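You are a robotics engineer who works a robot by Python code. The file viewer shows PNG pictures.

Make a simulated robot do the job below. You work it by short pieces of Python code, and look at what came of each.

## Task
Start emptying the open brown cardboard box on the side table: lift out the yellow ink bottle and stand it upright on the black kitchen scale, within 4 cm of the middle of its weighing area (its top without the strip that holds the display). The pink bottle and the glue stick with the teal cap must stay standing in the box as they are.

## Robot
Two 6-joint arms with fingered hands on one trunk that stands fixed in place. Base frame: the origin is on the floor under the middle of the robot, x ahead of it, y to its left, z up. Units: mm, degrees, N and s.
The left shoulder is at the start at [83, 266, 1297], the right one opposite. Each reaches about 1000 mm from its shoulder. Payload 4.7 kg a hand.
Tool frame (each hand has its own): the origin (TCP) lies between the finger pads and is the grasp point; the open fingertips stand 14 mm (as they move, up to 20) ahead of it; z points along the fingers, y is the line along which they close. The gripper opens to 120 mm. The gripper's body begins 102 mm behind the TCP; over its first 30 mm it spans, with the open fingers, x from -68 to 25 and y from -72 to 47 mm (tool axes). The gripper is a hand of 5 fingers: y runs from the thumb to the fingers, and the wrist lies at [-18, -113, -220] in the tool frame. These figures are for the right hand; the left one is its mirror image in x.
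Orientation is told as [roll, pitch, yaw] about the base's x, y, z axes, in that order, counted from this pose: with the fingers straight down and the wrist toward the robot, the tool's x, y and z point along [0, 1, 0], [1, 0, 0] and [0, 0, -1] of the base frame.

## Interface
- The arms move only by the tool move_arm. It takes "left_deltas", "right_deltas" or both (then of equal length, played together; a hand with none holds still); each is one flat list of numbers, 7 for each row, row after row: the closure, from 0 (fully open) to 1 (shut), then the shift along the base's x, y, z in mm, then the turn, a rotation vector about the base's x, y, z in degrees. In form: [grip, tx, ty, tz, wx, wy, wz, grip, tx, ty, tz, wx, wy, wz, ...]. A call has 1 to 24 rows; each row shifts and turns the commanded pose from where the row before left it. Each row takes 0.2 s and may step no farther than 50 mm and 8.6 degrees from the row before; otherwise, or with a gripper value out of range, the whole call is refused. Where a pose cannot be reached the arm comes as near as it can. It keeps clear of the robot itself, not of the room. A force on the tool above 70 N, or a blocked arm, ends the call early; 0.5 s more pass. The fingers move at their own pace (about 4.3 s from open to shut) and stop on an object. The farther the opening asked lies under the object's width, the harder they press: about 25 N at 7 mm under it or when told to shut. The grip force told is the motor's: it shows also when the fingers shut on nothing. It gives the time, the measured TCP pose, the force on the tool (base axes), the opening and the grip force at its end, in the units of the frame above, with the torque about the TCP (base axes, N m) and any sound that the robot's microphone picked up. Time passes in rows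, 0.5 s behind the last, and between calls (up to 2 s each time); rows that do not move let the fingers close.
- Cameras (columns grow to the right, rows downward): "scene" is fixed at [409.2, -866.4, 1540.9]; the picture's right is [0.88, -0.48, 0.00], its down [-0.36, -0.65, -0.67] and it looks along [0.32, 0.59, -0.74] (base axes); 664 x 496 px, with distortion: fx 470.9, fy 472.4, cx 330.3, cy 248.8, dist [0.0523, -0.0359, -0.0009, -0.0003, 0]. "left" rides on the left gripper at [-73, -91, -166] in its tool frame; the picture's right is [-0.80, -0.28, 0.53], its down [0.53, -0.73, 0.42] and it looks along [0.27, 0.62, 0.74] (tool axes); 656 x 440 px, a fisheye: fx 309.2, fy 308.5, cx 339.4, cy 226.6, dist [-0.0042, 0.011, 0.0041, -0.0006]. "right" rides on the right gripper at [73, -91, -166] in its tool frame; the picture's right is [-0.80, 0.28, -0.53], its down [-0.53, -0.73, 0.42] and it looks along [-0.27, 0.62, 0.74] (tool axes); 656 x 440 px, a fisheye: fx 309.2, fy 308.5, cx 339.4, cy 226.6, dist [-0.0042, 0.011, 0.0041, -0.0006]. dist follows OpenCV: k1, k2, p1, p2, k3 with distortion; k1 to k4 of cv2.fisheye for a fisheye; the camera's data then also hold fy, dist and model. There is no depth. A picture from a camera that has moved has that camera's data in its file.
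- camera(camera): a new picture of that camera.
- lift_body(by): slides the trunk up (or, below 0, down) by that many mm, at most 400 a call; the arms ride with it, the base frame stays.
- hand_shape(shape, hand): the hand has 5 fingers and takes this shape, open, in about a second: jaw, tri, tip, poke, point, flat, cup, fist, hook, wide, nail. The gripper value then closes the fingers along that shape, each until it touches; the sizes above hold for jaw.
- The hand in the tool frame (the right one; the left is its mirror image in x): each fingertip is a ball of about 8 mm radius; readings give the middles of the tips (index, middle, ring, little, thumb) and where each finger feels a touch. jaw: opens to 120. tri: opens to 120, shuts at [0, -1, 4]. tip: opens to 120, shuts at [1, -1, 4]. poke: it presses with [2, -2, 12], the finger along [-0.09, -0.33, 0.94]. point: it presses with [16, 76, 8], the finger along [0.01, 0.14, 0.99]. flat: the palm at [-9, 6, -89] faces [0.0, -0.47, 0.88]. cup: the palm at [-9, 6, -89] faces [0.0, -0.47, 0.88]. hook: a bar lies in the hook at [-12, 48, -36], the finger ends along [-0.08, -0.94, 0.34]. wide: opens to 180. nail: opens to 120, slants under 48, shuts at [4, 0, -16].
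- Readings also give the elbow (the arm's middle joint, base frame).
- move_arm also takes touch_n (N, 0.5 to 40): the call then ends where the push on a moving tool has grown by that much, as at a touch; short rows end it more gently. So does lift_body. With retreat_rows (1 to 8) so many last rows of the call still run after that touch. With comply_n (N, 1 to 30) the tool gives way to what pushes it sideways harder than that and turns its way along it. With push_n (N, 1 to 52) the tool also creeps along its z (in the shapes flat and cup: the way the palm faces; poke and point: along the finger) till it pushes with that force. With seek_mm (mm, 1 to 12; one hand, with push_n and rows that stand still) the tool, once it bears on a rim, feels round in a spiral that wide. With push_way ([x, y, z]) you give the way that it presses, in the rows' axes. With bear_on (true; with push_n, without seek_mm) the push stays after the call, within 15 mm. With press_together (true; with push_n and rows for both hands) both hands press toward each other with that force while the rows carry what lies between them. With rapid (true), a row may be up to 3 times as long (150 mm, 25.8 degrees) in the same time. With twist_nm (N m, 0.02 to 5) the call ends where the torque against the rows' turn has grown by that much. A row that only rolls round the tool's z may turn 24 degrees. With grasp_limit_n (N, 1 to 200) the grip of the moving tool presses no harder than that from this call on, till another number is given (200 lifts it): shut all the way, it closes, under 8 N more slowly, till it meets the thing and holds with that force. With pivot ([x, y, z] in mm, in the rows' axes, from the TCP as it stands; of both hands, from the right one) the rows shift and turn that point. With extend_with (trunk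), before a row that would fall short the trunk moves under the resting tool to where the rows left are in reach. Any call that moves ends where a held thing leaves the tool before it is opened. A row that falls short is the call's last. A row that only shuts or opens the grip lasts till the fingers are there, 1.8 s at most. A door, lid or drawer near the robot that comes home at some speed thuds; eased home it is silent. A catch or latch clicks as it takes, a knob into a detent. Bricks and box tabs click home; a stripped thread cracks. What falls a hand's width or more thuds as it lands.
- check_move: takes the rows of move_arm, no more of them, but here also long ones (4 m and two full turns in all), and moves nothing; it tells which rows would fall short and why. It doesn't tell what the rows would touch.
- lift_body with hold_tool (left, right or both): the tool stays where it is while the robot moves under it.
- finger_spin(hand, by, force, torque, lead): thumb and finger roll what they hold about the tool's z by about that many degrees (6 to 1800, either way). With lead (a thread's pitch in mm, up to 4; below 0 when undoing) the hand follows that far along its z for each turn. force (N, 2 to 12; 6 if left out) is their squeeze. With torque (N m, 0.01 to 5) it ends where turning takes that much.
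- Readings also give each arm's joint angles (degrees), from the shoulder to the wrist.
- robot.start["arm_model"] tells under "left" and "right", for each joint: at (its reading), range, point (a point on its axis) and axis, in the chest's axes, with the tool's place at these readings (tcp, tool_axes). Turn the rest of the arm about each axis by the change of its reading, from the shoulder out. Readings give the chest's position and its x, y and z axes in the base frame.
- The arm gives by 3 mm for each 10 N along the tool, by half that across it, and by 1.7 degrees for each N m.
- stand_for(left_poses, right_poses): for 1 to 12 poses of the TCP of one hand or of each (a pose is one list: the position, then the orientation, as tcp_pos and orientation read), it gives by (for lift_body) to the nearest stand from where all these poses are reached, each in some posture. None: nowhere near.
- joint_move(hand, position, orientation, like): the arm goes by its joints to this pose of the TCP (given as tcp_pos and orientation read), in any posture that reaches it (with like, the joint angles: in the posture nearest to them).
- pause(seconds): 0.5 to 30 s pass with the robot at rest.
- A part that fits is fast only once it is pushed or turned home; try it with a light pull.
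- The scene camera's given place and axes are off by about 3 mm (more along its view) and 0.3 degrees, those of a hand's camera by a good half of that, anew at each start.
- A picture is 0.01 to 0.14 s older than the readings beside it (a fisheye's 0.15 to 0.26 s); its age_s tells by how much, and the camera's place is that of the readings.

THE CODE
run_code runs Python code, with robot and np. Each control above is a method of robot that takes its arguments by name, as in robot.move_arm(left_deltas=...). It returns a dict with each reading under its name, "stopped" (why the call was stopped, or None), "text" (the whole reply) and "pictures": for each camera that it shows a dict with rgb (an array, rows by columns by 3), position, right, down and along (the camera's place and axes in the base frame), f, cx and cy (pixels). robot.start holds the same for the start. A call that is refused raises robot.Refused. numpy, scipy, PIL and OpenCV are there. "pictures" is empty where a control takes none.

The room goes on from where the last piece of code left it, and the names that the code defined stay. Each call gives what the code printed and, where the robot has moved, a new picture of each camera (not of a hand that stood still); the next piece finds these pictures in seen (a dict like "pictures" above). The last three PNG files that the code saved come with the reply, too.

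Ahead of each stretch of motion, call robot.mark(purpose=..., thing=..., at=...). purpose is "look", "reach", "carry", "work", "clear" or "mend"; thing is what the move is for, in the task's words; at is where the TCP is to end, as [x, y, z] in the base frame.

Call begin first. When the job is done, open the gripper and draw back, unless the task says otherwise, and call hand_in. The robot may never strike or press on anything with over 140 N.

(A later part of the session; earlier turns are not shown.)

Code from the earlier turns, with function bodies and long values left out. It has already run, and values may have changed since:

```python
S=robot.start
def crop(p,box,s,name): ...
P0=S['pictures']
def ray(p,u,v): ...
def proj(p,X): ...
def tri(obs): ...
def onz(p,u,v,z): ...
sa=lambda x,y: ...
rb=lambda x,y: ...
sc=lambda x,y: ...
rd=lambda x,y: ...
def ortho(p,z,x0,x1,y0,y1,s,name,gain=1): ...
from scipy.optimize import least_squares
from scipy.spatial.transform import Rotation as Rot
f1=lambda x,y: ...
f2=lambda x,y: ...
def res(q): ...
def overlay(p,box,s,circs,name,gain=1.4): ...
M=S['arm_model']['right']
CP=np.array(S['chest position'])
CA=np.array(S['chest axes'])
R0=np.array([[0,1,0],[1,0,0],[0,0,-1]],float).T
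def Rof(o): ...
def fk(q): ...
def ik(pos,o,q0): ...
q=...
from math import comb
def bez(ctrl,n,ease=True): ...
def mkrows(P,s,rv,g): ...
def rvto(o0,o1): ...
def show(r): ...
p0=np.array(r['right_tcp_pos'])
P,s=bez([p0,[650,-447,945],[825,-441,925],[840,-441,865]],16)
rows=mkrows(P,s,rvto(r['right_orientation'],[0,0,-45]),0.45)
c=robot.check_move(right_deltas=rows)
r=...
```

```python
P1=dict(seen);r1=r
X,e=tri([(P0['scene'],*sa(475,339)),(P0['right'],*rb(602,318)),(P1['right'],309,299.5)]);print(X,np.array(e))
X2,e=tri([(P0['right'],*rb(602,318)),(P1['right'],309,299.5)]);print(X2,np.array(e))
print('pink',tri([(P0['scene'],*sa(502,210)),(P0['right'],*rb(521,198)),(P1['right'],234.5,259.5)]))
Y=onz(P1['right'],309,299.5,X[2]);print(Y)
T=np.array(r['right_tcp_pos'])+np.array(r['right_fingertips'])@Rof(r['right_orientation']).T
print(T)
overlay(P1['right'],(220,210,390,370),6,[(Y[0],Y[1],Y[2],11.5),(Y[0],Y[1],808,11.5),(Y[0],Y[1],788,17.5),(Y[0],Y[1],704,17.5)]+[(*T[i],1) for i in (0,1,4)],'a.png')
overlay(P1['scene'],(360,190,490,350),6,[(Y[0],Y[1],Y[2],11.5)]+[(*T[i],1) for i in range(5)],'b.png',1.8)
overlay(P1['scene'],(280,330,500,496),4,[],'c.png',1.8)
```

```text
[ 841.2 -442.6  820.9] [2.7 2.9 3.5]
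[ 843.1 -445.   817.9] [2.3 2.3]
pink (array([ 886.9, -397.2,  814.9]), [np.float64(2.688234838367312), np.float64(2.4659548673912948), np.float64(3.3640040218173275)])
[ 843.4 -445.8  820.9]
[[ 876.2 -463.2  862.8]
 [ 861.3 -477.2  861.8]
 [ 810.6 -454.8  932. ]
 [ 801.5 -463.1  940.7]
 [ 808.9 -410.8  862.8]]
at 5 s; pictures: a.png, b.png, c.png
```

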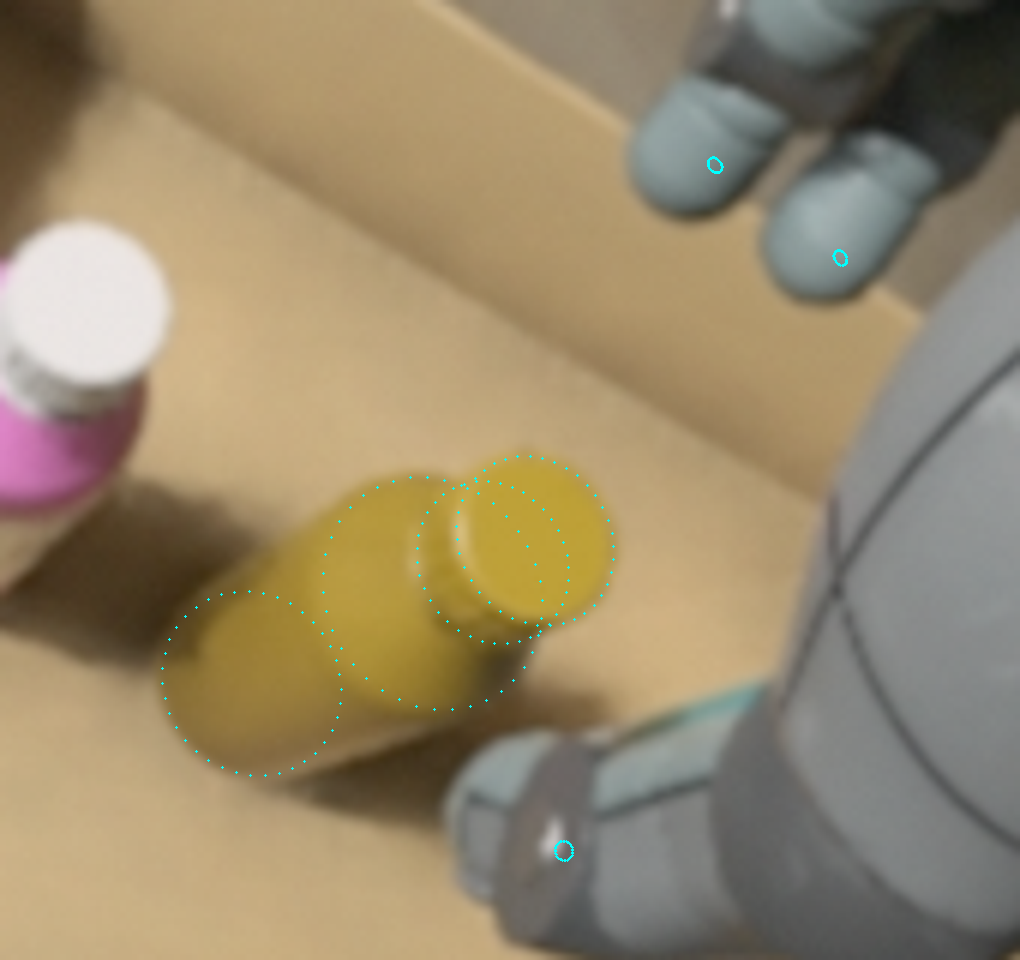

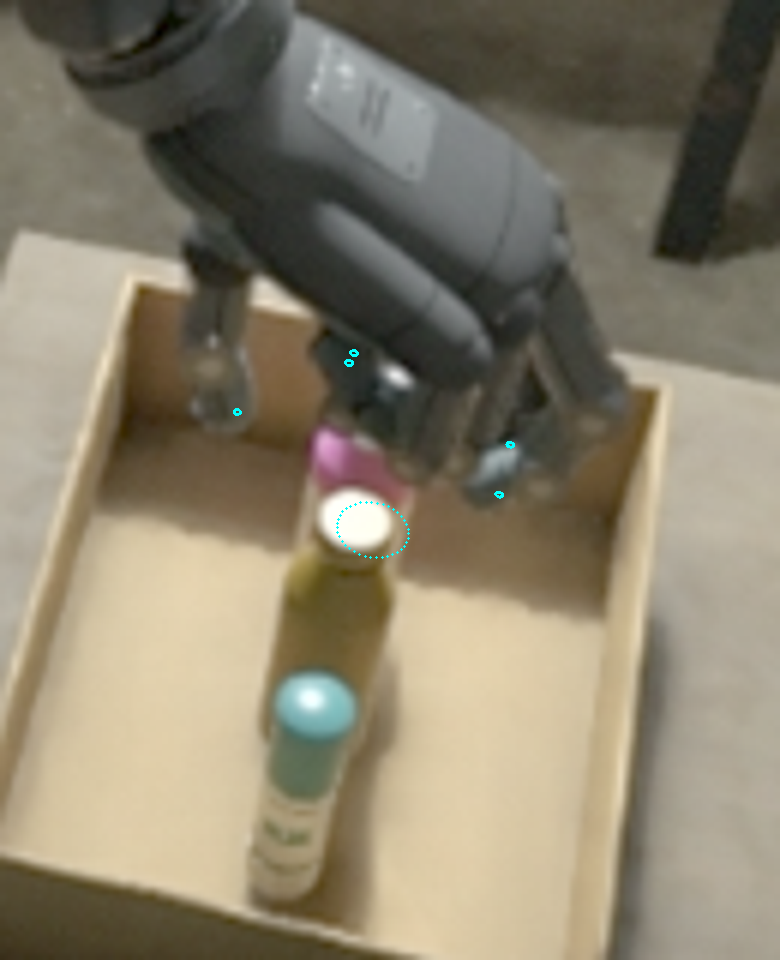

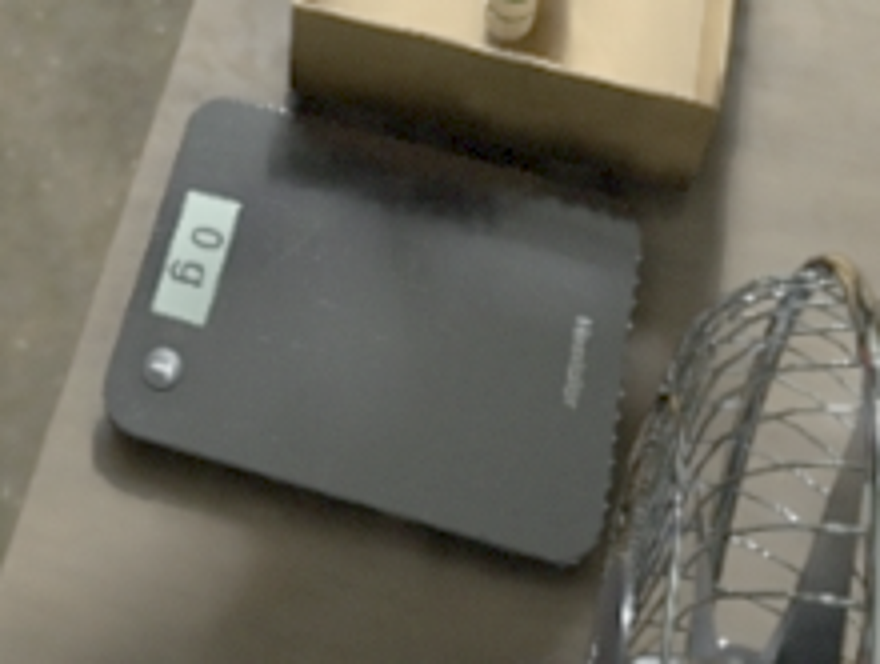

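```python
c1=robot.camera(camera='right');c2=robot.camera(camera='scene')
print(c1['text']); 
pr=c1['pictures']['right'];ps=c2['pictures']['scene']
print(pr['position'],P1['right']['position'],r['pictures'].get('right',{}).get('position'))
Rt0=Rof(S['right_orientation']);off=Rt0.T@(P0['right']['position']-np.array(S['right_tcp_pos']));Rc0=Rt0.T@np.array([P0['right'][k] for k in ('right','down','along')]).T
def tcp_from(p):
    Rt=np.array([p[k] for k in ('right','down','along')]).T@np.linalg.inv(Rc0);return p['position']-Rt@off,Rt
tp,Rt=tcp_from(pr);print(off,tp,Rot.from_matrix(Rt@R0.T).as_euler('xyz',degrees=True))
T=tp+np.array(r['right_fingertips'])@Rt.T
overlay(pr,(280,200,400,380),7,[(*T[i],.5) for i in (0,1,4)],'a.png')
overlay(ps,(380,230,475,295),11,[(*T[i],.5) for i in (0,1,4)],'b.png',1.8)
overlay(pr,(0,60,300,360),4,[],'c.png',1.4)
```

```text
taken
[ 826.4 -322.5 1031.5] [ 826.4 -322.5 1031.5] None
[  74.1  -92.2 -165.7] [ 839.8 -441.2  866.6] [ -0.2  -0.4 -44.9]
at 5 s; pictures: a.png, b.png, c.png
```

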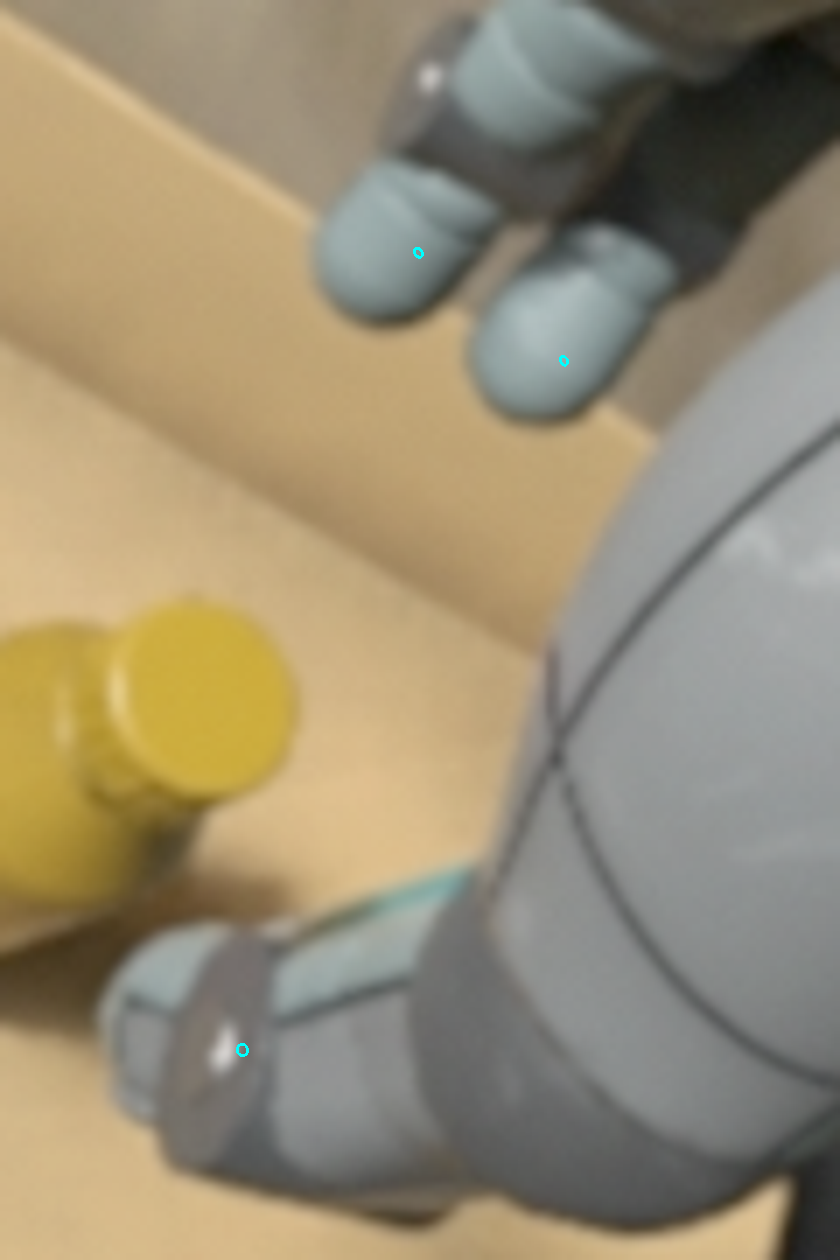

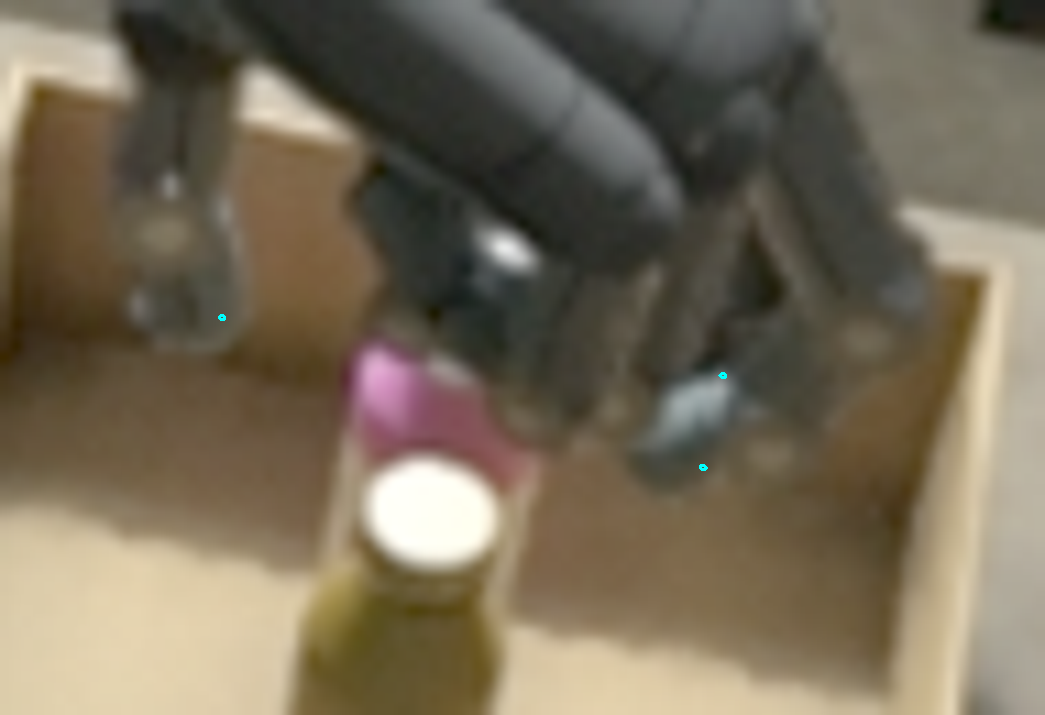

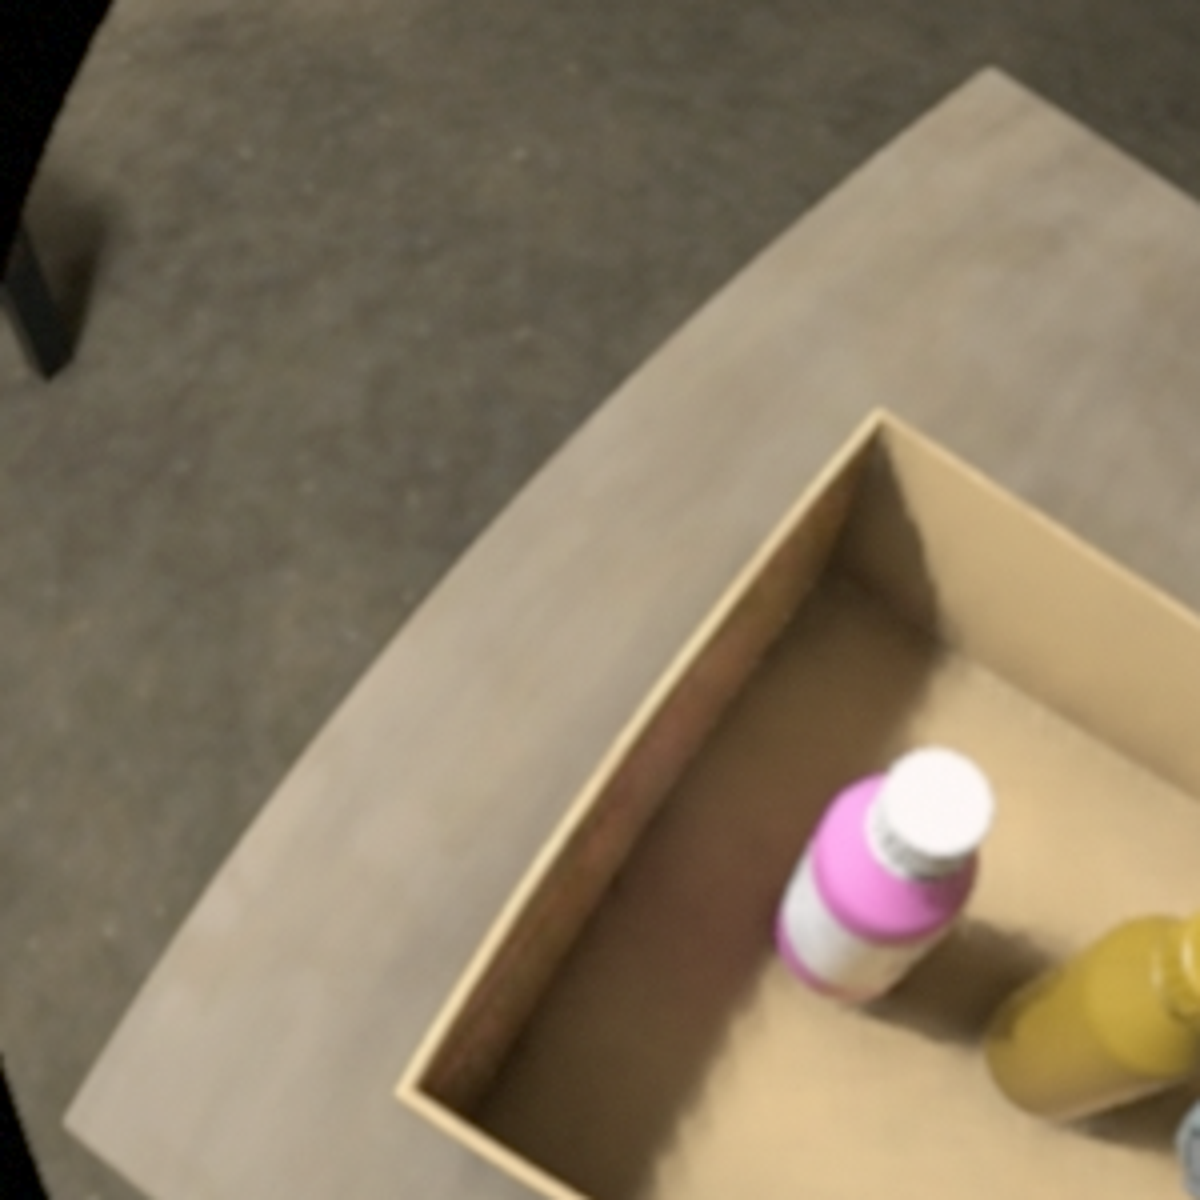

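```python
Z=lambda x0,y0,s:(lambda x,y:(x0+(x+.5)/s-.5,y0+(y+.5)/s-.5))
ha=Z(280,200,7);sb=Z(380,230,11);hc=Z(0,60,4)
pts={'yel':[(0,sb(431,511)),(1,rb(602,318)),(2,ha(203,699))],
'pink':[(0,sa(502,210)),(1,rb(521,198)),(2,hc(937,802))],
'glue':[(0,sa(435,523)),(1,rb(637,493))],
'fl':[(0,sa(248,93)),(1,rb(186,114)),(2,hc(397,1092))],
'fr':[(0,sa(790,205)),(1,rb(597,185)),(2,hc(880,407))],
'nl':[(0,sa(80,665)),(1,rb(447,714))],
't1':[(0,sa(140,52)),(1,(244,73)),(2,hc(62,1123))],
't2':[(0,(583.5,273)),(1,rb(793,250)),(2,hc(991,65))],
'd1':[(0,sc(188,191)),(1,rd(238,356))],'d2':[(0,sc(241,202)),(1,rd(310,343))],'d3':[(0,sc(205,326)),(1,rd(386,535))],'d4':[(0,sc(151,314)),(1,rd(316,556))]}
cams=[P0['scene'],P0['right'],pr]
def adj(p,d):
    R=np.array([p[k] for k in ('right','down','along')]).T;q=dict(p);q['position']=p['position']+R@d[:3]
    R=R@Rot.from_rotvec(d[3:6],degrees=True).as_matrix();q['right'],q['down'],q['along']=R.T;return q
X0=np.array([tri([(cams[c],*uv) for c,uv in o])[0] for o in pts.values()])
def solve(wt):
  def f(x):
    C=[adj(cams[0],x[:6]),adj(cams[1],x[6:12]+x[12:18]),adj(cams[2],x[6:12])];X=x[18:].reshape(-1,3);e=[]
    for Xi,o in zip(X,pts.values()):
        for c,uv in o:e+=list((proj(C[c],Xi)[0]-uv)/.5)
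    for c,i,uv,sg in [(2,0,ha(383,257),1),(2,1,ha(538,353),1),(0,4,sb(193,307),1),(0,1,sb(672,455),1)]:
        e+=list(wt*(proj(C[c],T[i])[0]-uv)/sg)
    return np.r_[e,x[:6]/[3,3,5,.3,.3,.3],x[6:12]/[1.8,1.8,2.5,.18,.18,.18],x[12:18]/[.7,.7,.7,.15,.15,.15]]
  s=least_squares(f,np.r_[np.zeros(18),X0.ravel()]);return s
for wt in (0,1):
    s_=solve(wt);print(wt,round(s_.cost,1),np.round(s_.x[:18],2));print(dict(zip(pts,s_.x[18:].reshape(-1,3).round(1).tolist())))
cal=s_.x
```

```text
0 5.8 [ 0.5  1.7 -2.7 -0.1  0.3 -0.1  0.3  0.6 -0.6  0.1  0.1  0.1  0.3 -0.2
 -0.1  0.1  0.1  0.1]
{'yel': [843.1, -445.5, 821.7], 'pink': [888.9, -399.6, 815.3], 'glue': [801.8, -486.9, 798.4], 'fl': [864.7, -285.0, 779.7], 'fr': [1004.1, -424.8, 781.1], 'nl': [683.1, -466.4, 775.8], 't1': [886.3, -180.1, 698.9], 't2': [1251.4, -545.9, 701.3], 'd1': [609.2, -498.9, 715.9], 'd2': [627.4, -517.0, 717.5], 'd3': [583.8, -560.6, 716.3], 'd4': [565.7, -543.2, 714.5]}
1 7.8 [ 0.4  1.5 -2.9 -0.1  0.3 -0.1  2.4  0.5 -1.2  0.1  0.2  0.1  0.3 -0.3
 -0.1  0.1  0.   0.1]
{'yel': [842.1, -446.5, 823.9], 'pink': [887.9, -400.7, 817.4], 'glue': [800.8, -487.8, 800.7], 'fl': [863.7, -286.4, 782.0], 'fr': [1002.7, -425.8, 783.3], 'nl': [682.4, -467.5, 778.2], 't1': [885.2, -181.8, 701.2], 't2': [1249.4, -546.6, 703.8], 'd1': [608.6, -499.9, 718.5], 'd2': [626.8, -517.9, 720.1], 'd3': [583.3, -561.4, 719.0], 'd4': [565.3, -544.1, 717.2]}
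at 5 s; pictures: none, as the robot has not moved
```

```python
psc=adj(ps,cal[:6])
for uv in [(560,450),(520,430),(600,420),(400,340)]:
    o,d=ray(psc,*sb(*uv));ot=Rt.T@(o-tp);dt=Rt.T@d
    print(uv,[ot+dt*(x-ot[0])/dt[0] for x in (-28,-45)])
G=np.array([842.5,-446,785]);Rg=Rof([0,0,-45])
print('glue top in tool',Rg.T@(np.array([801,-487.5,800])-G),'pink',Rg.T@(np.array([888,-400,817])-G))
```

```text
(560, 450) [array([-28. ,  23.5, -10.7]), array([-45. ,  22.8, -30.1])]
(520, 430) [array([-28. ,  16.4, -13.5]), array([-45. ,  16. , -32.8])]
(600, 420) [array([-28. ,  28.6, -20.1]), array([-45. ,  27.8, -39.2])]
(400, 340) [array([-28. ,  -5.6, -29.2]), array([-45. ,  -5.4, -48. ])]
glue top in tool [-58.7   0.  -15. ] pink [ 64.7  -0.4 -32. ]
at 5 s; pictures: none, as the robot has not moved
```

```python
robot.mark(purpose="reach",thing="yellow ink bottle",at=[842.5,-446,784])
P,s=bez([[840,-441,865],[842.5,-446,850],[842.5,-446,820],[842.5,-446,783]],6)
rows=mkrows(P,s,[0,0,0],0.45)
r=robot.move_arm(right_deltas=rows);show(r)
```

```text
stopped None
time: 7.7
right_tcp_pos: [842.8, -444.8, 784.2]
right_orientation: [-0.3, -0.1, -45.0]
right_wrist_force: [-0.3, -0.2, 0.7]
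right_wrist_torque: [-0.05, -0.01, 0.02]
right_width: 66.1
right_finger_force: 0.1
right_shape: tri
right_fingertips: [[10.2, 42.6, 3.8], [-10.2, 41.9, 4.9], [-30.6, -9.6, -65.3], [-43.0, -10.2, -73.9], [-0.3, -42.1, 3.7]]
right_joint angles: [46.7, 18.9, 0.0, 41.6, -9.7, -62.8, 50.5]
right_elbow: [416.9, -354.8, 1047.3]
right joints allow a turn about the tool's z of: [20.0, -60.0]
trunk travel left (down, up): [-769.0, 171.0]
chest position: [6.6, -1.5, 1292.0]
chest axes: [[1.0, 0.0, -0.0052], [0.0, 1.0, 0.0003], [0.0052, -0.0003, 1.0]]
at 8 s; pictures: scene, right
```

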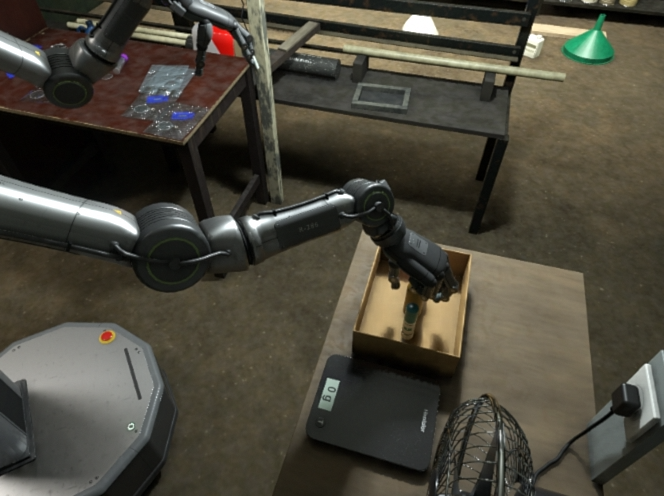

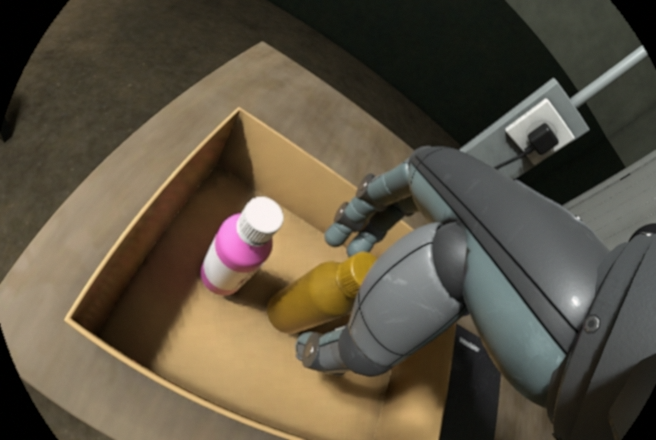

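```python
P2=dict(seen);p2=adj(P2['right'],cal[6:12]);tp2,Rt2=tcp_from(P2['right']);print(tp2)
T2=tp2+np.array(r['right_fingertips'])@Rt2.T
overlay(p2,(190,180,400,380),5,[(842.1,-446.5,823.9,12),(842.1,-446.5,790,17.5),(842.1,-446.5,780,17.5),(842.1,-446.5,705,17.5),(887.9,-400.7,817.4,12)]+[(*T2[i],.6) for i in (0,1,4)],'a.png')
overlay(adj(P2['scene'],cal[:6]),(370,240,480,350),8,[(*T2[i],.6) for i in (0,1,4)],'b.png',2)
```

```text
[ 841.6 -446.2  784.6]
at 8 s; pictures: a.png, b.png
```

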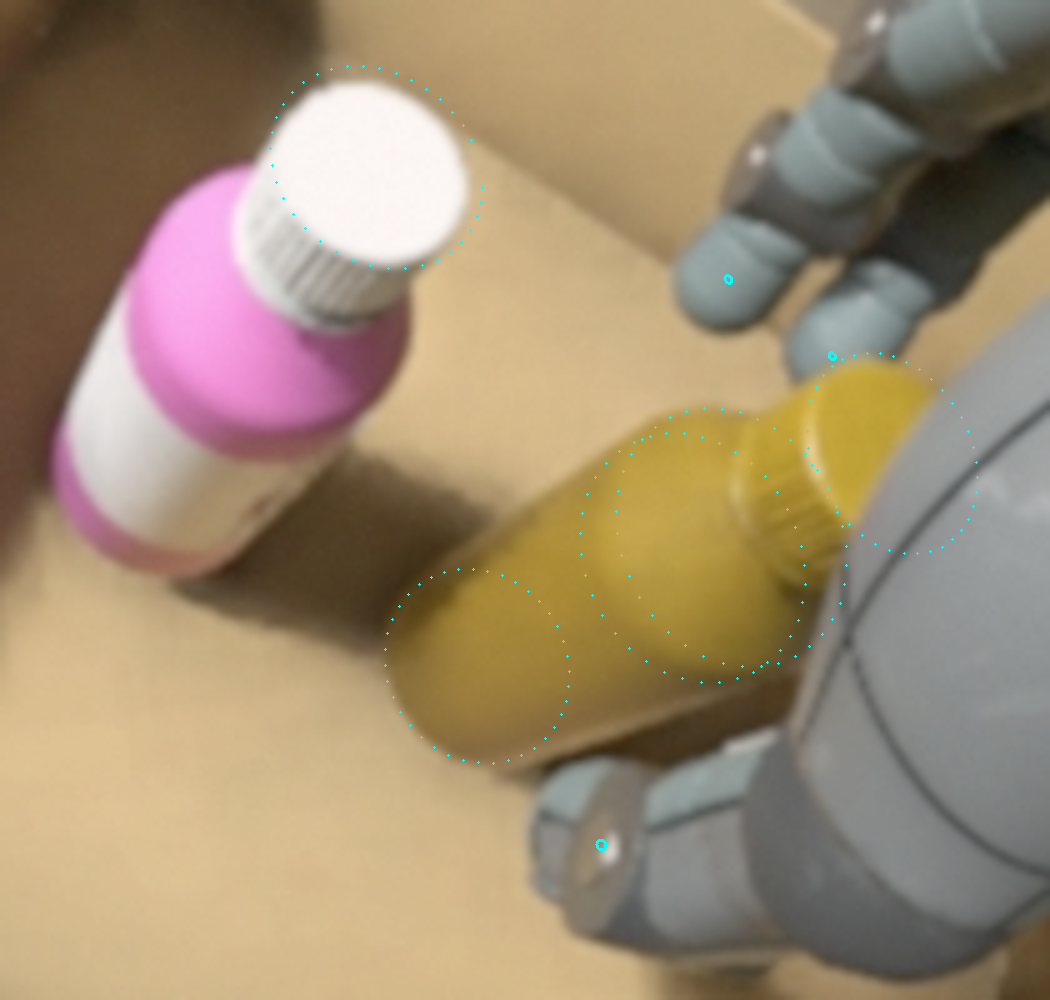

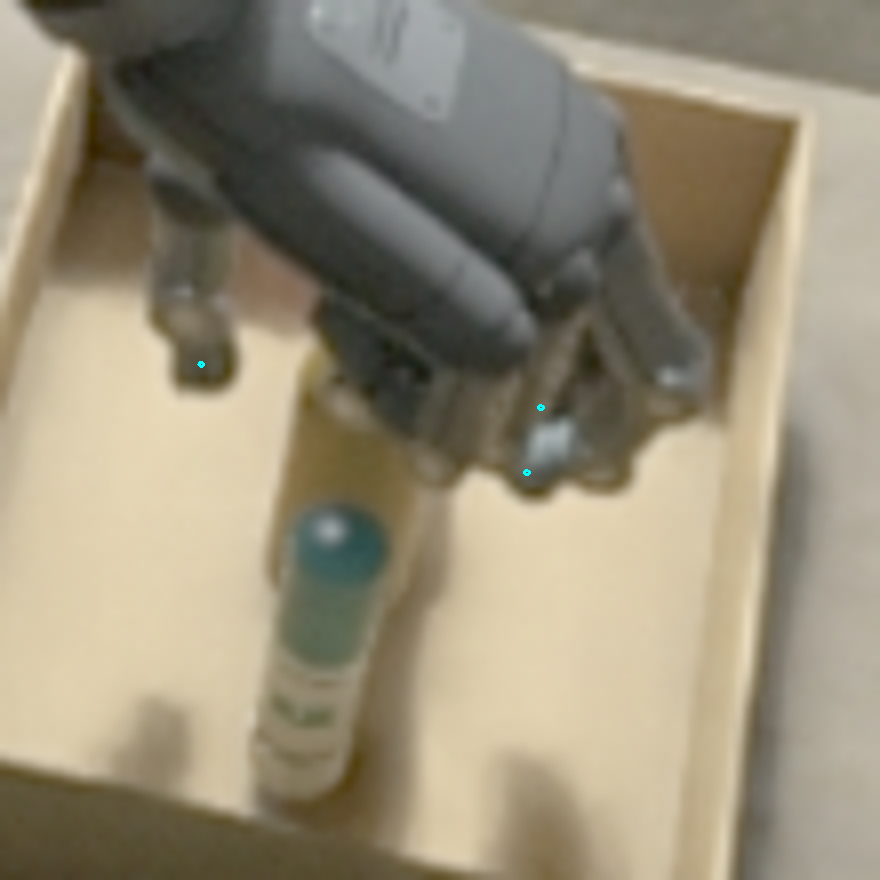

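```python
robot.mark(purpose="reach",thing="yellow ink bottle",at=[842.5,-446,784])
r=robot.move_arm(right_deltas=[1,0,0,0,0,0,0],grasp_limit_n=12);show(r)
```

```text
stopped None
time: 10.1
right_tcp_pos: [842.6, -445.1, 784.4]
right_orientation: [-0.3, -0.1, -45.2]
right_wrist_force: [-0.5, 0.4, 0.3]
right_mean force: [-0.07, 0.0, 0.04]
right_wrist_torque: [0.01, 0.02, -0.02]
right_width: 28.5
right_finger_force: 11.9
right_shape: tri
right_fingertips: [[11.5, 20.3, 4.7], [-9.7, 22.7, 4.8], [-28.5, -8.1, -72.9], [-43.1, -7.2, -81.1], [0.1, -25.7, 2.7]]
right_touch: [[8.8, 16.4, 4.7], [-7.9, 16.0, 5.0], -, -, [-1.1, -19.0, 3.8]]
right_joint angles: [46.7, 18.9, 0.0, 41.7, -9.7, -62.9, 50.5]
right_elbow: [418.4, -355.4, 1046.0]
right joints allow a turn about the tool's z of: [20.0, -60.0]
trunk travel left (down, up): [-769.0, 171.0]
chest position: [6.6, -1.5, 1292.0]
chest axes: [[1.0, 0.0, -0.0051], [0.0, 1.0, 0.0003], [0.0051, -0.0003, 1.0]]
at 10 s; pictures: scene, right
```

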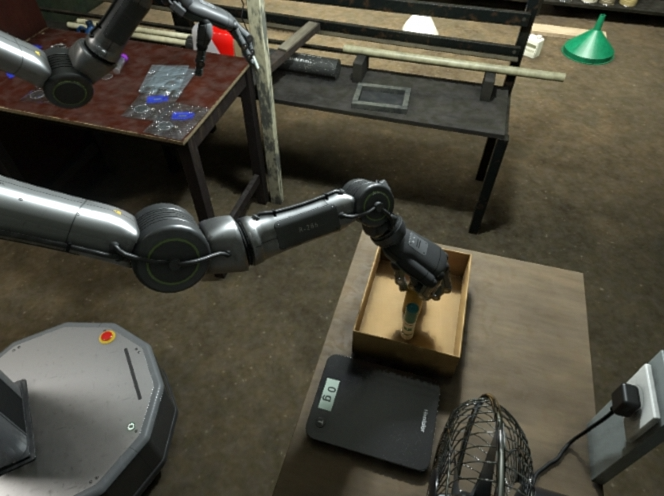

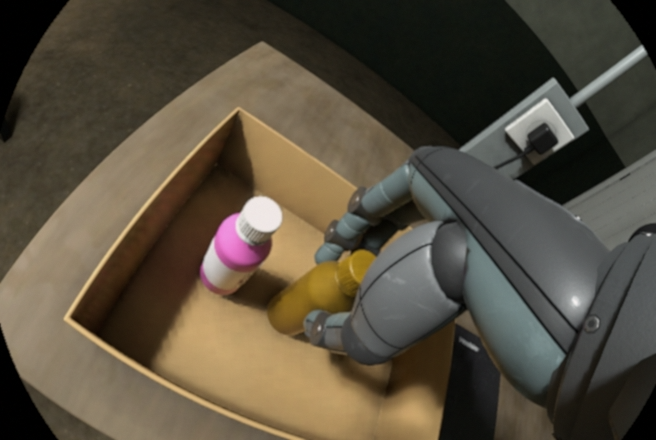

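```python
P3=dict(seen)
cs=[]
for x,y in [(633,-453),(520,-573),(665,-722),(781,-609)]:
    uv=proj(P0['scene'],[x,y,722])[0];cs.append(onz(adj(P0['scene'],cal[:6]),*uv,720))
cs=np.array(cs);bdir=np.array([.707,-.707,0]);mid=cs.mean(0)+20*bdir;print(cs,mid)
tgt=np.array([mid[0],mid[1]+2,819])
robot.mark(purpose="carry",thing="yellow ink bottle",at=[float(tgt[0]),float(tgt[1]),800.])
g=np.array([842.5,-446,783]);d=tgt-g;d[2]=0
up=np.linspace(g,g+[0,0,95],50)
A,_=bez([g+[0,0,95],g+[0,0,130],g+.1*d+[0,0,140],g+.35*d+[0,0,138]],60,False)
B,_=bez([g+.35*d+[0,0,138],g+.8*d+[0,0,134],g+d+[0,0,110],tgt],100,False)
C=np.vstack([up,A[1:],B[1:]]);L=np.r_[0,np.cumsum(np.linalg.norm(np.diff(C,axis=0),axis=1))]
n=22;w=np.minimum(1,np.minimum(np.arange(1,n+1),np.arange(n,0,-1))/4);s=np.r_[0,np.cumsum(w)]/w.sum()
P=np.stack([np.interp(s*L[-1],L,C[:,j]) for j in range(3)],1)
sr=np.clip((s*L[-1]-110)/(L[-1]-110),0,1)
print(np.c_[P,np.linalg.norm((P-g)[:,:2],axis=1),P[:,2]-80])
rows=mkrows(P,sr,[0,0,28],1)
c=robot.check_move(right_deltas=rows);print(c['text'])
if 'every row is in reach' in c['text']:
    r=robot.move_arm(right_deltas=rows);show(r)
```

```text
[[ 636.5 -457.6  720. ]
 [ 523.  -577.8  720. ]
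 [ 668.6 -727.3  720. ]
 [ 785.3 -613.9  720. ]] [ 667.5 -608.3  720. ]
[[ 842.5 -446.   783.     0.   703. ]
 [ 842.5 -446.   788.4    0.   708.4]
 [ 842.5 -446.   799.3    0.   719.3]
 [ 842.5 -446.   815.7    0.   735.7]
 [ 842.5 -446.   837.4    0.   757.4]
 [ 842.5 -446.   859.2    0.   779.2]
 [ 842.5 -446.   881.     0.1  801. ]
 [ 838.2 -449.9  901.7    5.8  821.7]
 [ 825.8 -461.3  914.9   22.6  834.9]
 [ 810.2 -475.6  919.9   43.8  839.9]
 [ 794.2 -490.2  921.2   65.5  841.2]
 [ 778.2 -504.9  920.8   87.2  840.8]
 [ 762.1 -519.6  919.5  109.   839.5]
 [ 746.2 -534.2  917.3  130.6  837.3]
 [ 730.3 -548.7  913.8  152.1  833.8]
 [ 714.8 -563.   908.4  173.2  828.4]
 [ 700.  -576.6  900.2  193.3  820.2]
 [ 686.7 -588.7  888.   211.3  808. ]
 [ 676.5 -598.1  871.4  225.1  791.4]
 [ 670.3 -603.7  851.3  233.5  771.3]
 [ 668.1 -605.7  835.3  236.5  755.3]
 [ 667.6 -606.2  824.4  237.2  744.4]
 [ 667.5 -606.3  819.   237.3  739. ]]
every row is in reach
right fingertips at the last pose, as now bent (base frame): [[690.0, -601.0, 815.0], [684.0, -621.0, 815.0], [650.0, -630.0, 893.0], [646.0, -644.0, 901.0], [642.0, -597.0, 817.0]]
stopped None
time: 15.4
right_tcp_pos: [666.4, -606.0, 819.0]
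right_orientation: [0.1, 0.2, -17.3]
right_wrist_force: [0.2, -0.3, -1.4]
right_wrist_torque: [-0.03, 0.0, -0.01]
right_width: 27.5
right_finger_force: 12.2
right_shape: tri
right_fingertips: [[11.5, 20.3, 4.7], [-11.3, 22.6, 4.4], [-29.8, -5.6, -78.0], [-44.4, -7.4, -84.2], [0.2, -25.5, 4.2]]
right_touch: [[8.7, 14.8, 5.1], [-9.3, 15.8, 4.9], -, -, [-1.3, -18.9, 3.9]]
right_joint angles: [17.8, 43.9, 0.0, 79.6, 32.8, -63.8, 16.9]
right_elbow: [223.4, -553.9, 1012.3]
right joints allow a turn about the tool's z of: [120.0, -80.0]
trunk travel left (down, up): [-769.0, 171.0]
chest position: [5.4, -2.7, 1292.0]
chest axes: [[1.0, 0.0, -0.0042], [0.0, 1.0, 0.0013], [0.0042, -0.0013, 1.0]]
at 15 s; pictures: scene, right
```

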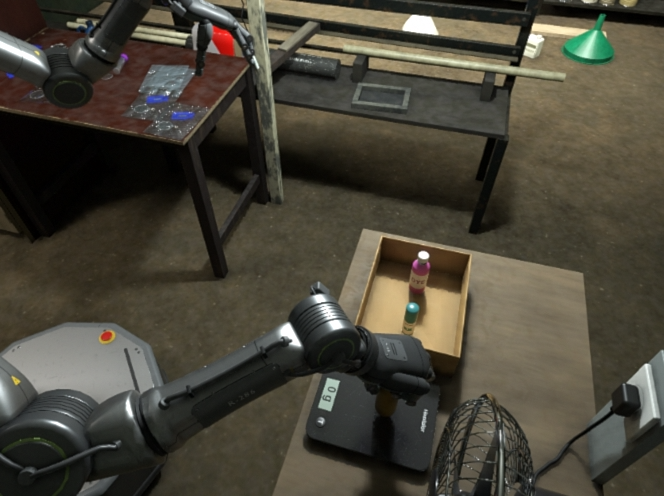

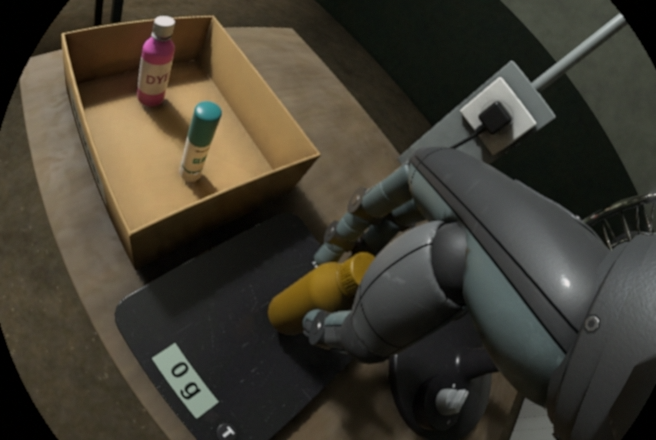

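```python
P4=dict(seen);p4=adj(P4['right'],cal[6:12]);tp4,Rt4=tcp_from(P4['right']);print(tp4)
cc=[(tp4[0],tp4[1],tp4[2]+dz,rr) for dz,rr in [(39,11.5),(5,17.5),(-80,17.5)]]
overlay(p4,(240,220,400,380),6,cc,'a.png',1.8)
overlay(adj(P4['scene'],cal[:6]),(340,340,450,450),8,cc,'b.png',2)
print(tri([(adj(P0['scene'],cal[:6]),*sc(188,191)),(p4,152,357)]),tri([(adj(P0['scene'],cal[:6]),*sc(241,202)),(p4,174,343)]),tri([(adj(P0['scene'],cal[:6]),*sc(205,326)),(p4,218,401)]))
```

```text
[ 666.7 -607.3  820.6]
(array([ 608.2, -502.2,  721.9]), [np.float64(0.8831735675178087), np.float64(0.8831735675175892)]) (array([ 625.3, -518.9,  723.2]), [np.float64(0.9065125018428609), np.float64(0.906512501842621)]) (array([ 583.4, -561.4,  719.8]), [np.float64(0.25567751674040223), np.float64(0.2556775167407263)])
at 15 s; pictures: a.png, b.png
```

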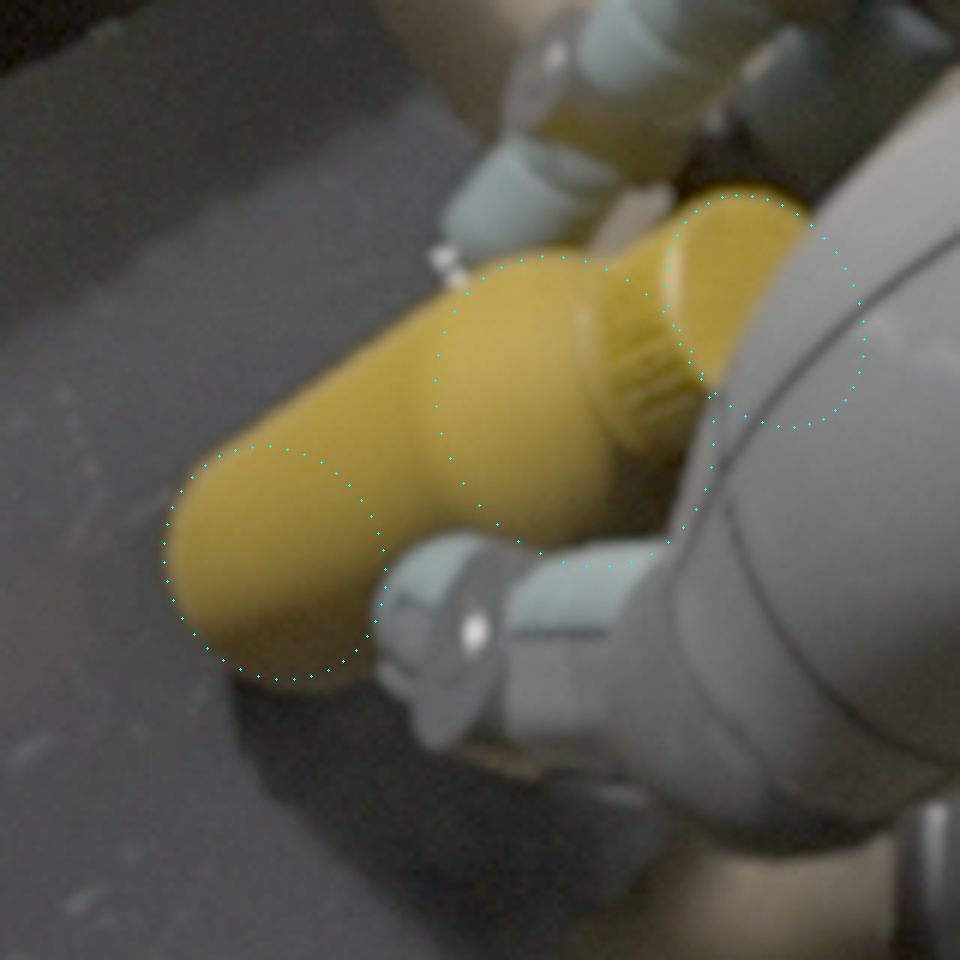

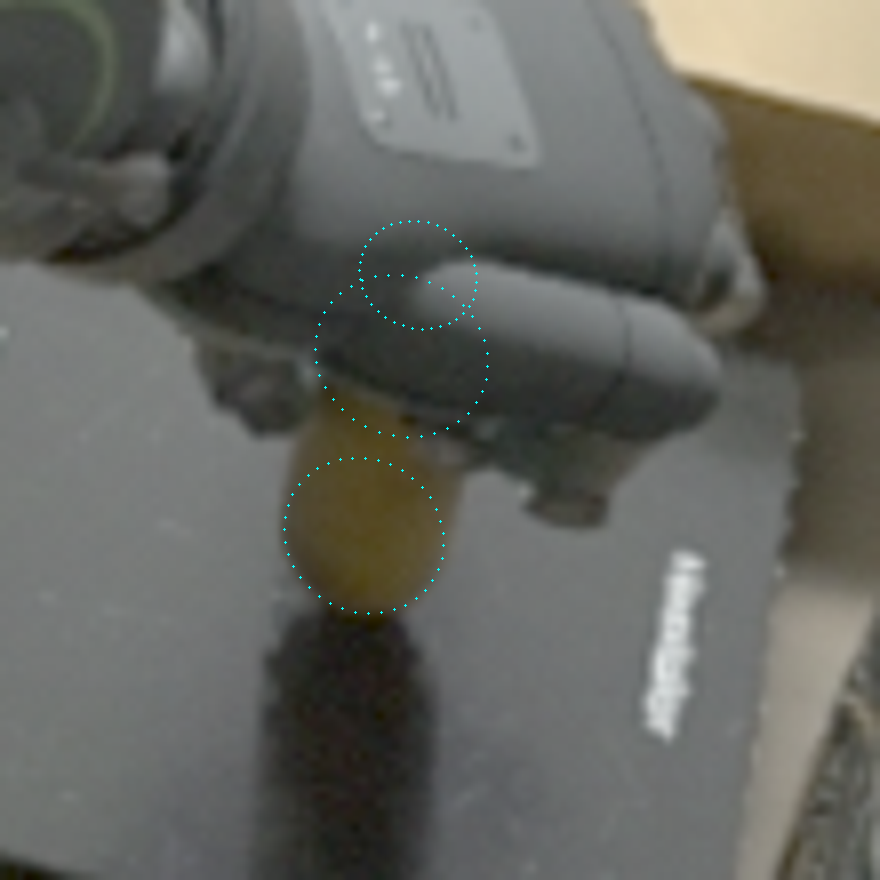

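```python
robot.mark(purpose="carry",thing="yellow ink bottle",at=[float(tgt[0]),float(tgt[1]),800.])
rows=[]
for dz in [-5,-5,-4,-2,-1.5,-1.5,-1.5,-1.5,-1.5,-1.5]: rows+=[1,0,0,dz,0,0,0]
r=robot.move_arm(right_deltas=rows,touch_n=2.5);show(r)
```

```text
stopped stopped in row 10 (right hand): the force on the tool changed by as much as was asked; the commanded pose now lies on the row's line, as far along as the tool got
time: 18.2
right_tcp_pos: [667.8, -605.2, 797.4]
right_orientation: [0.1, 0.2, -17.3]
right_wrist_force: [-0.3, 0.7, 0.4]
right_wrist_torque: [0.02, -0.01, 0.03]
right_width: 27.6
right_finger_force: 11.6
right_shape: tri
right_fingertips: [[11.5, 20.3, 4.7], [-10.8, 21.7, 3.4], [-29.8, -5.6, -78.0], [-44.4, -7.4, -84.2], [0.2, -25.5, 4.2]]
right_touch: [[9.5, 15.7, 5.7], [-8.9, 16.4, 4.4], -, -, [-1.4, -20.0, 3.8]]
right_joint angles: [17.7, 42.4, 0.0, 77.0, 31.9, -61.3, 15.6]
right_elbow: [225.6, -548.8, 1003.9]
right joints allow a turn about the tool's z of: [120.0, -70.0]
trunk travel left (down, up): [-769.0, 171.0]
chest position: [5.4, -2.7, 1291.9]
chest axes: [[1.0, 0.0, -0.0043], [0.0, 1.0, 0.0013], [0.0043, -0.0013, 1.0]]
stopped in row 10 (right hand): the force on the tool changed by as much as was asked; the commanded pose now lies on the row's line, as far along as the tool got
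at 18 s; pictures: scene, right
```

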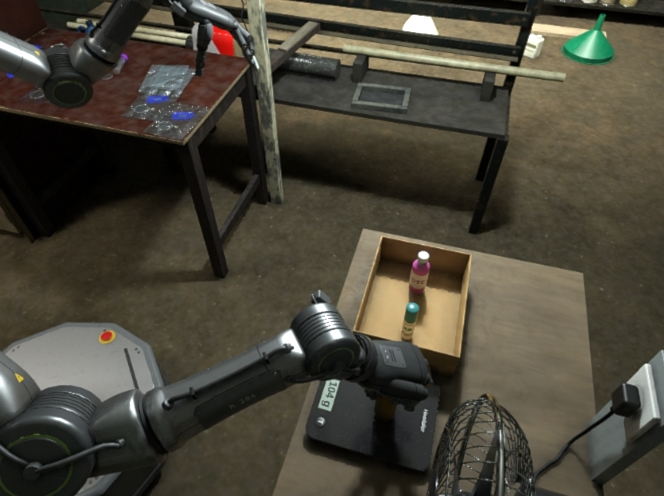

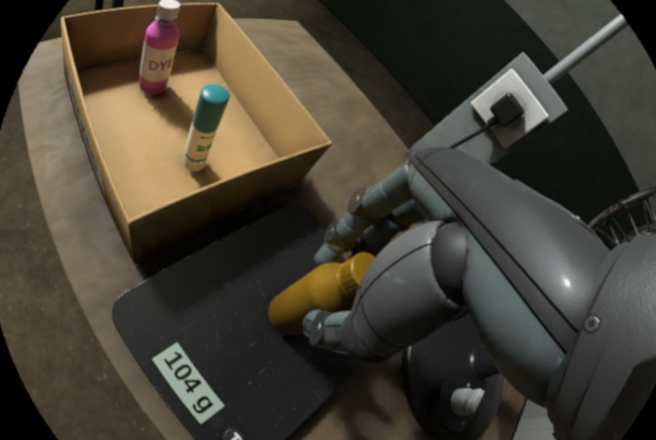

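```python
end=[570,-515,945]
robot.mark(purpose="clear",thing="yellow ink bottle",at=end)
r=robot.move_arm(right_deltas=[0.42,0,0,0,0,0,0]);show(r)
if r['right_width']>60 and not r['stopped']:
    g=np.array(r['right_tcp_pos'])
    A,_=bez([g+[0,0,65],g+[0,0,120],[630,-570,940],end],80,False)
    C=np.vstack([np.linspace(g,g+[0,0,65],30),A[1:]]);L=np.r_[0,np.cumsum(np.linalg.norm(np.diff(C,axis=0),axis=1))]
    n=10;w=np.minimum(1,np.minimum(np.arange(1,n+1),np.arange(n,0,-1))/3.5);s=np.r_[0,np.cumsum(w)]/w.sum()
    P=np.stack([np.interp(s*L[-1],L,C[:,j]) for j in range(3)],1)
    rows=mkrows(P,s,[0,0,0],0.42)
    c=robot.check_move(right_deltas=rows);print(c['text'])
    if 'every row is in reach' in c['text']:
        r=robot.move_arm(right_deltas=rows);show(r)
```

```text
stopped None
time: 20.2
right_tcp_pos: [667.6, -605.2, 797.5]
right_orientation: [0.1, 0.2, -17.3]
right_wrist_force: [-0.1, -0.1, 0.1]
right_mean force: [-0.24, 0.29, 0.06]
right_wrist_torque: [0.0, -0.01, -0.01]
right_width: 69.5
right_finger_force: 0.1
right_shape: tri
right_fingertips: [[11.1, 42.6, 5.4], [-10.1, 42.4, 5.2], [-30.0, -8.1, -65.8], [-42.4, -9.9, -74.3], [0.9, -43.5, 4.0]]
right_joint angles: [17.7, 42.4, 0.0, 77.1, 31.8, -61.3, 15.6]
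right_elbow: [225.6, -548.8, 1003.9]
right joints allow a turn about the tool's z of: [120.0, -70.0]
trunk travel left (down, up): [-769.0, 171.0]
chest position: [5.3, -2.6, 1292.0]
chest axes: [[1.0, 0.0, -0.0042], [0.0, 1.0, 0.0012], [0.0042, -0.0012, 1.0]]
every row is in reach
right fingertips at the last pose, as now bent (base frame): [[613.0, -517.0, 940.0], [607.0, -537.0, 940.0], [552.0, -541.0, 1011.0], [546.0, -553.0, 1019.0], [527.0, -502.0, 941.0]]
stopped None
time: 23.0
right_tcp_pos: [568.3, -515.0, 946.5]
right_orientation: [0.0, 0.2, -17.3]
right_wrist_force: [-0.1, 0.6, -0.3]
right_wrist_torque: [-0.01, 0.0, -0.01]
right_width: 69.6
right_finger_force: 0.0
right_shape: tri
right_fingertips: [[11.1, 42.6, 5.4], [-10.1, 42.4, 5.2], [-30.2, -8.3, -65.6], [-43.1, -9.7, -72.9], [0.9, -43.5, 4.0]]
right_joint angles: [10.1, 53.5, 0.0, 116.6, 36.0, -86.0, 39.1]
right_elbow: [167.3, -604.9, 1049.7]
right joints allow a turn about the tool's z of: [40.0, -120.0]
trunk travel left (down, up): [-769.0, 171.0]
chest position: [5.0, -2.6, 1292.0]
chest axes: [[1.0, 0.0, -0.0039], [0.0, 1.0, 0.0012], [0.0039, -0.0012, 1.0]]
at 23 s; pictures: scene, right
```

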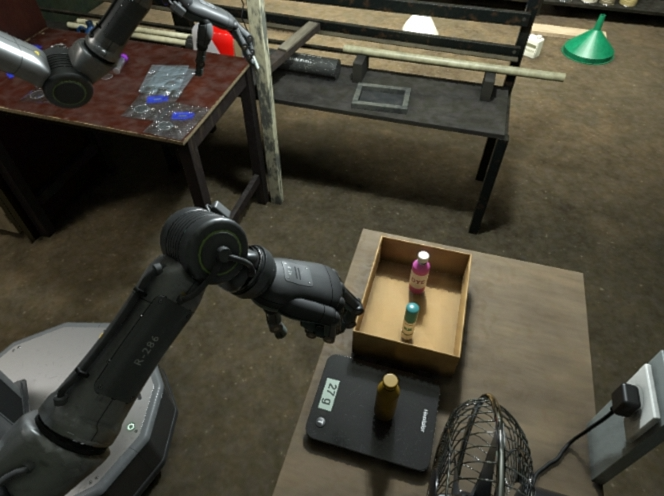

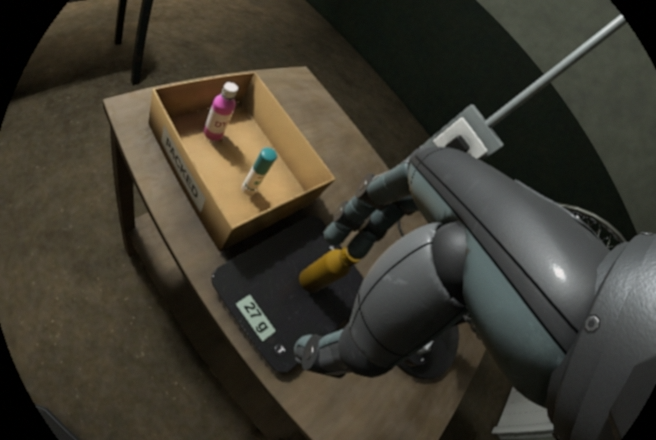

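```python
pf=adj(seen['scene'],cal[:6]);B=onz(pf,391,379.5,837);print(B,'offset',np.linalg.norm((B-mid)[:2]))
overlay(pf,(295,225,485,480),4,[(mid[0],mid[1],720,40),(B[0],B[1],720,17.5),(B[0],B[1],837,11.5),(887.9,-400.7,817.4,12),(800.8,-487.8,800.7,12.5)],'a.png',1.6)
```

```text
[ 668.7 -606.3  837. ] offset 2.3250218225319403
at 23 s; pictures: a.png
```

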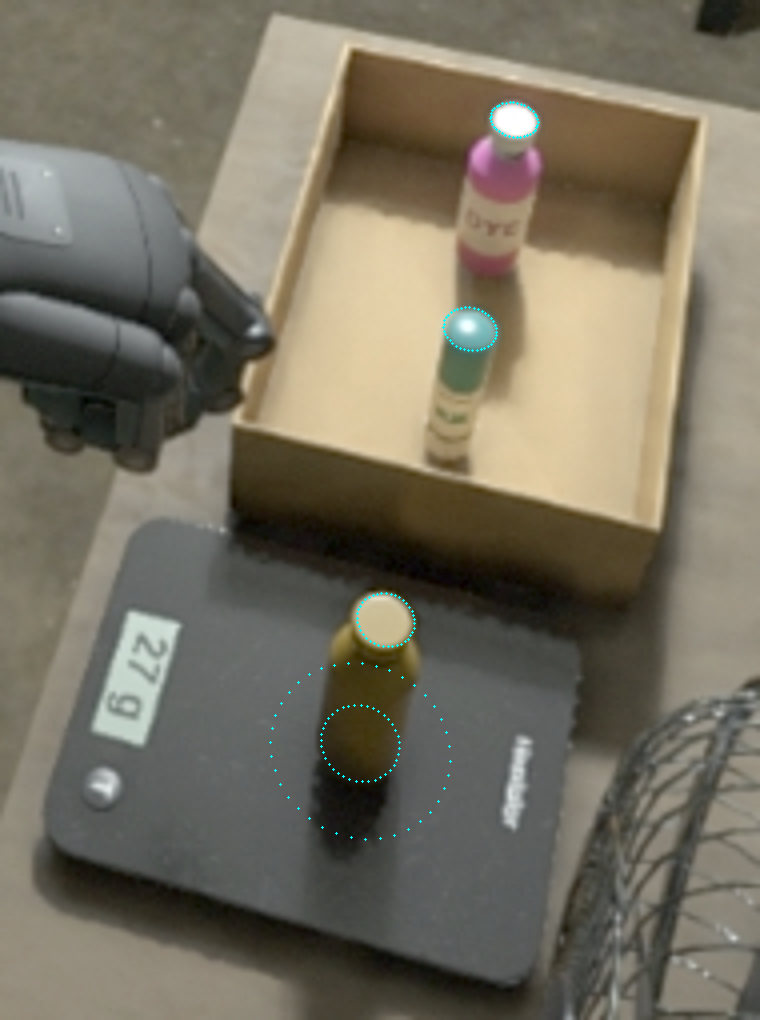

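Request:
hand_in()

```text
Handed in.
```

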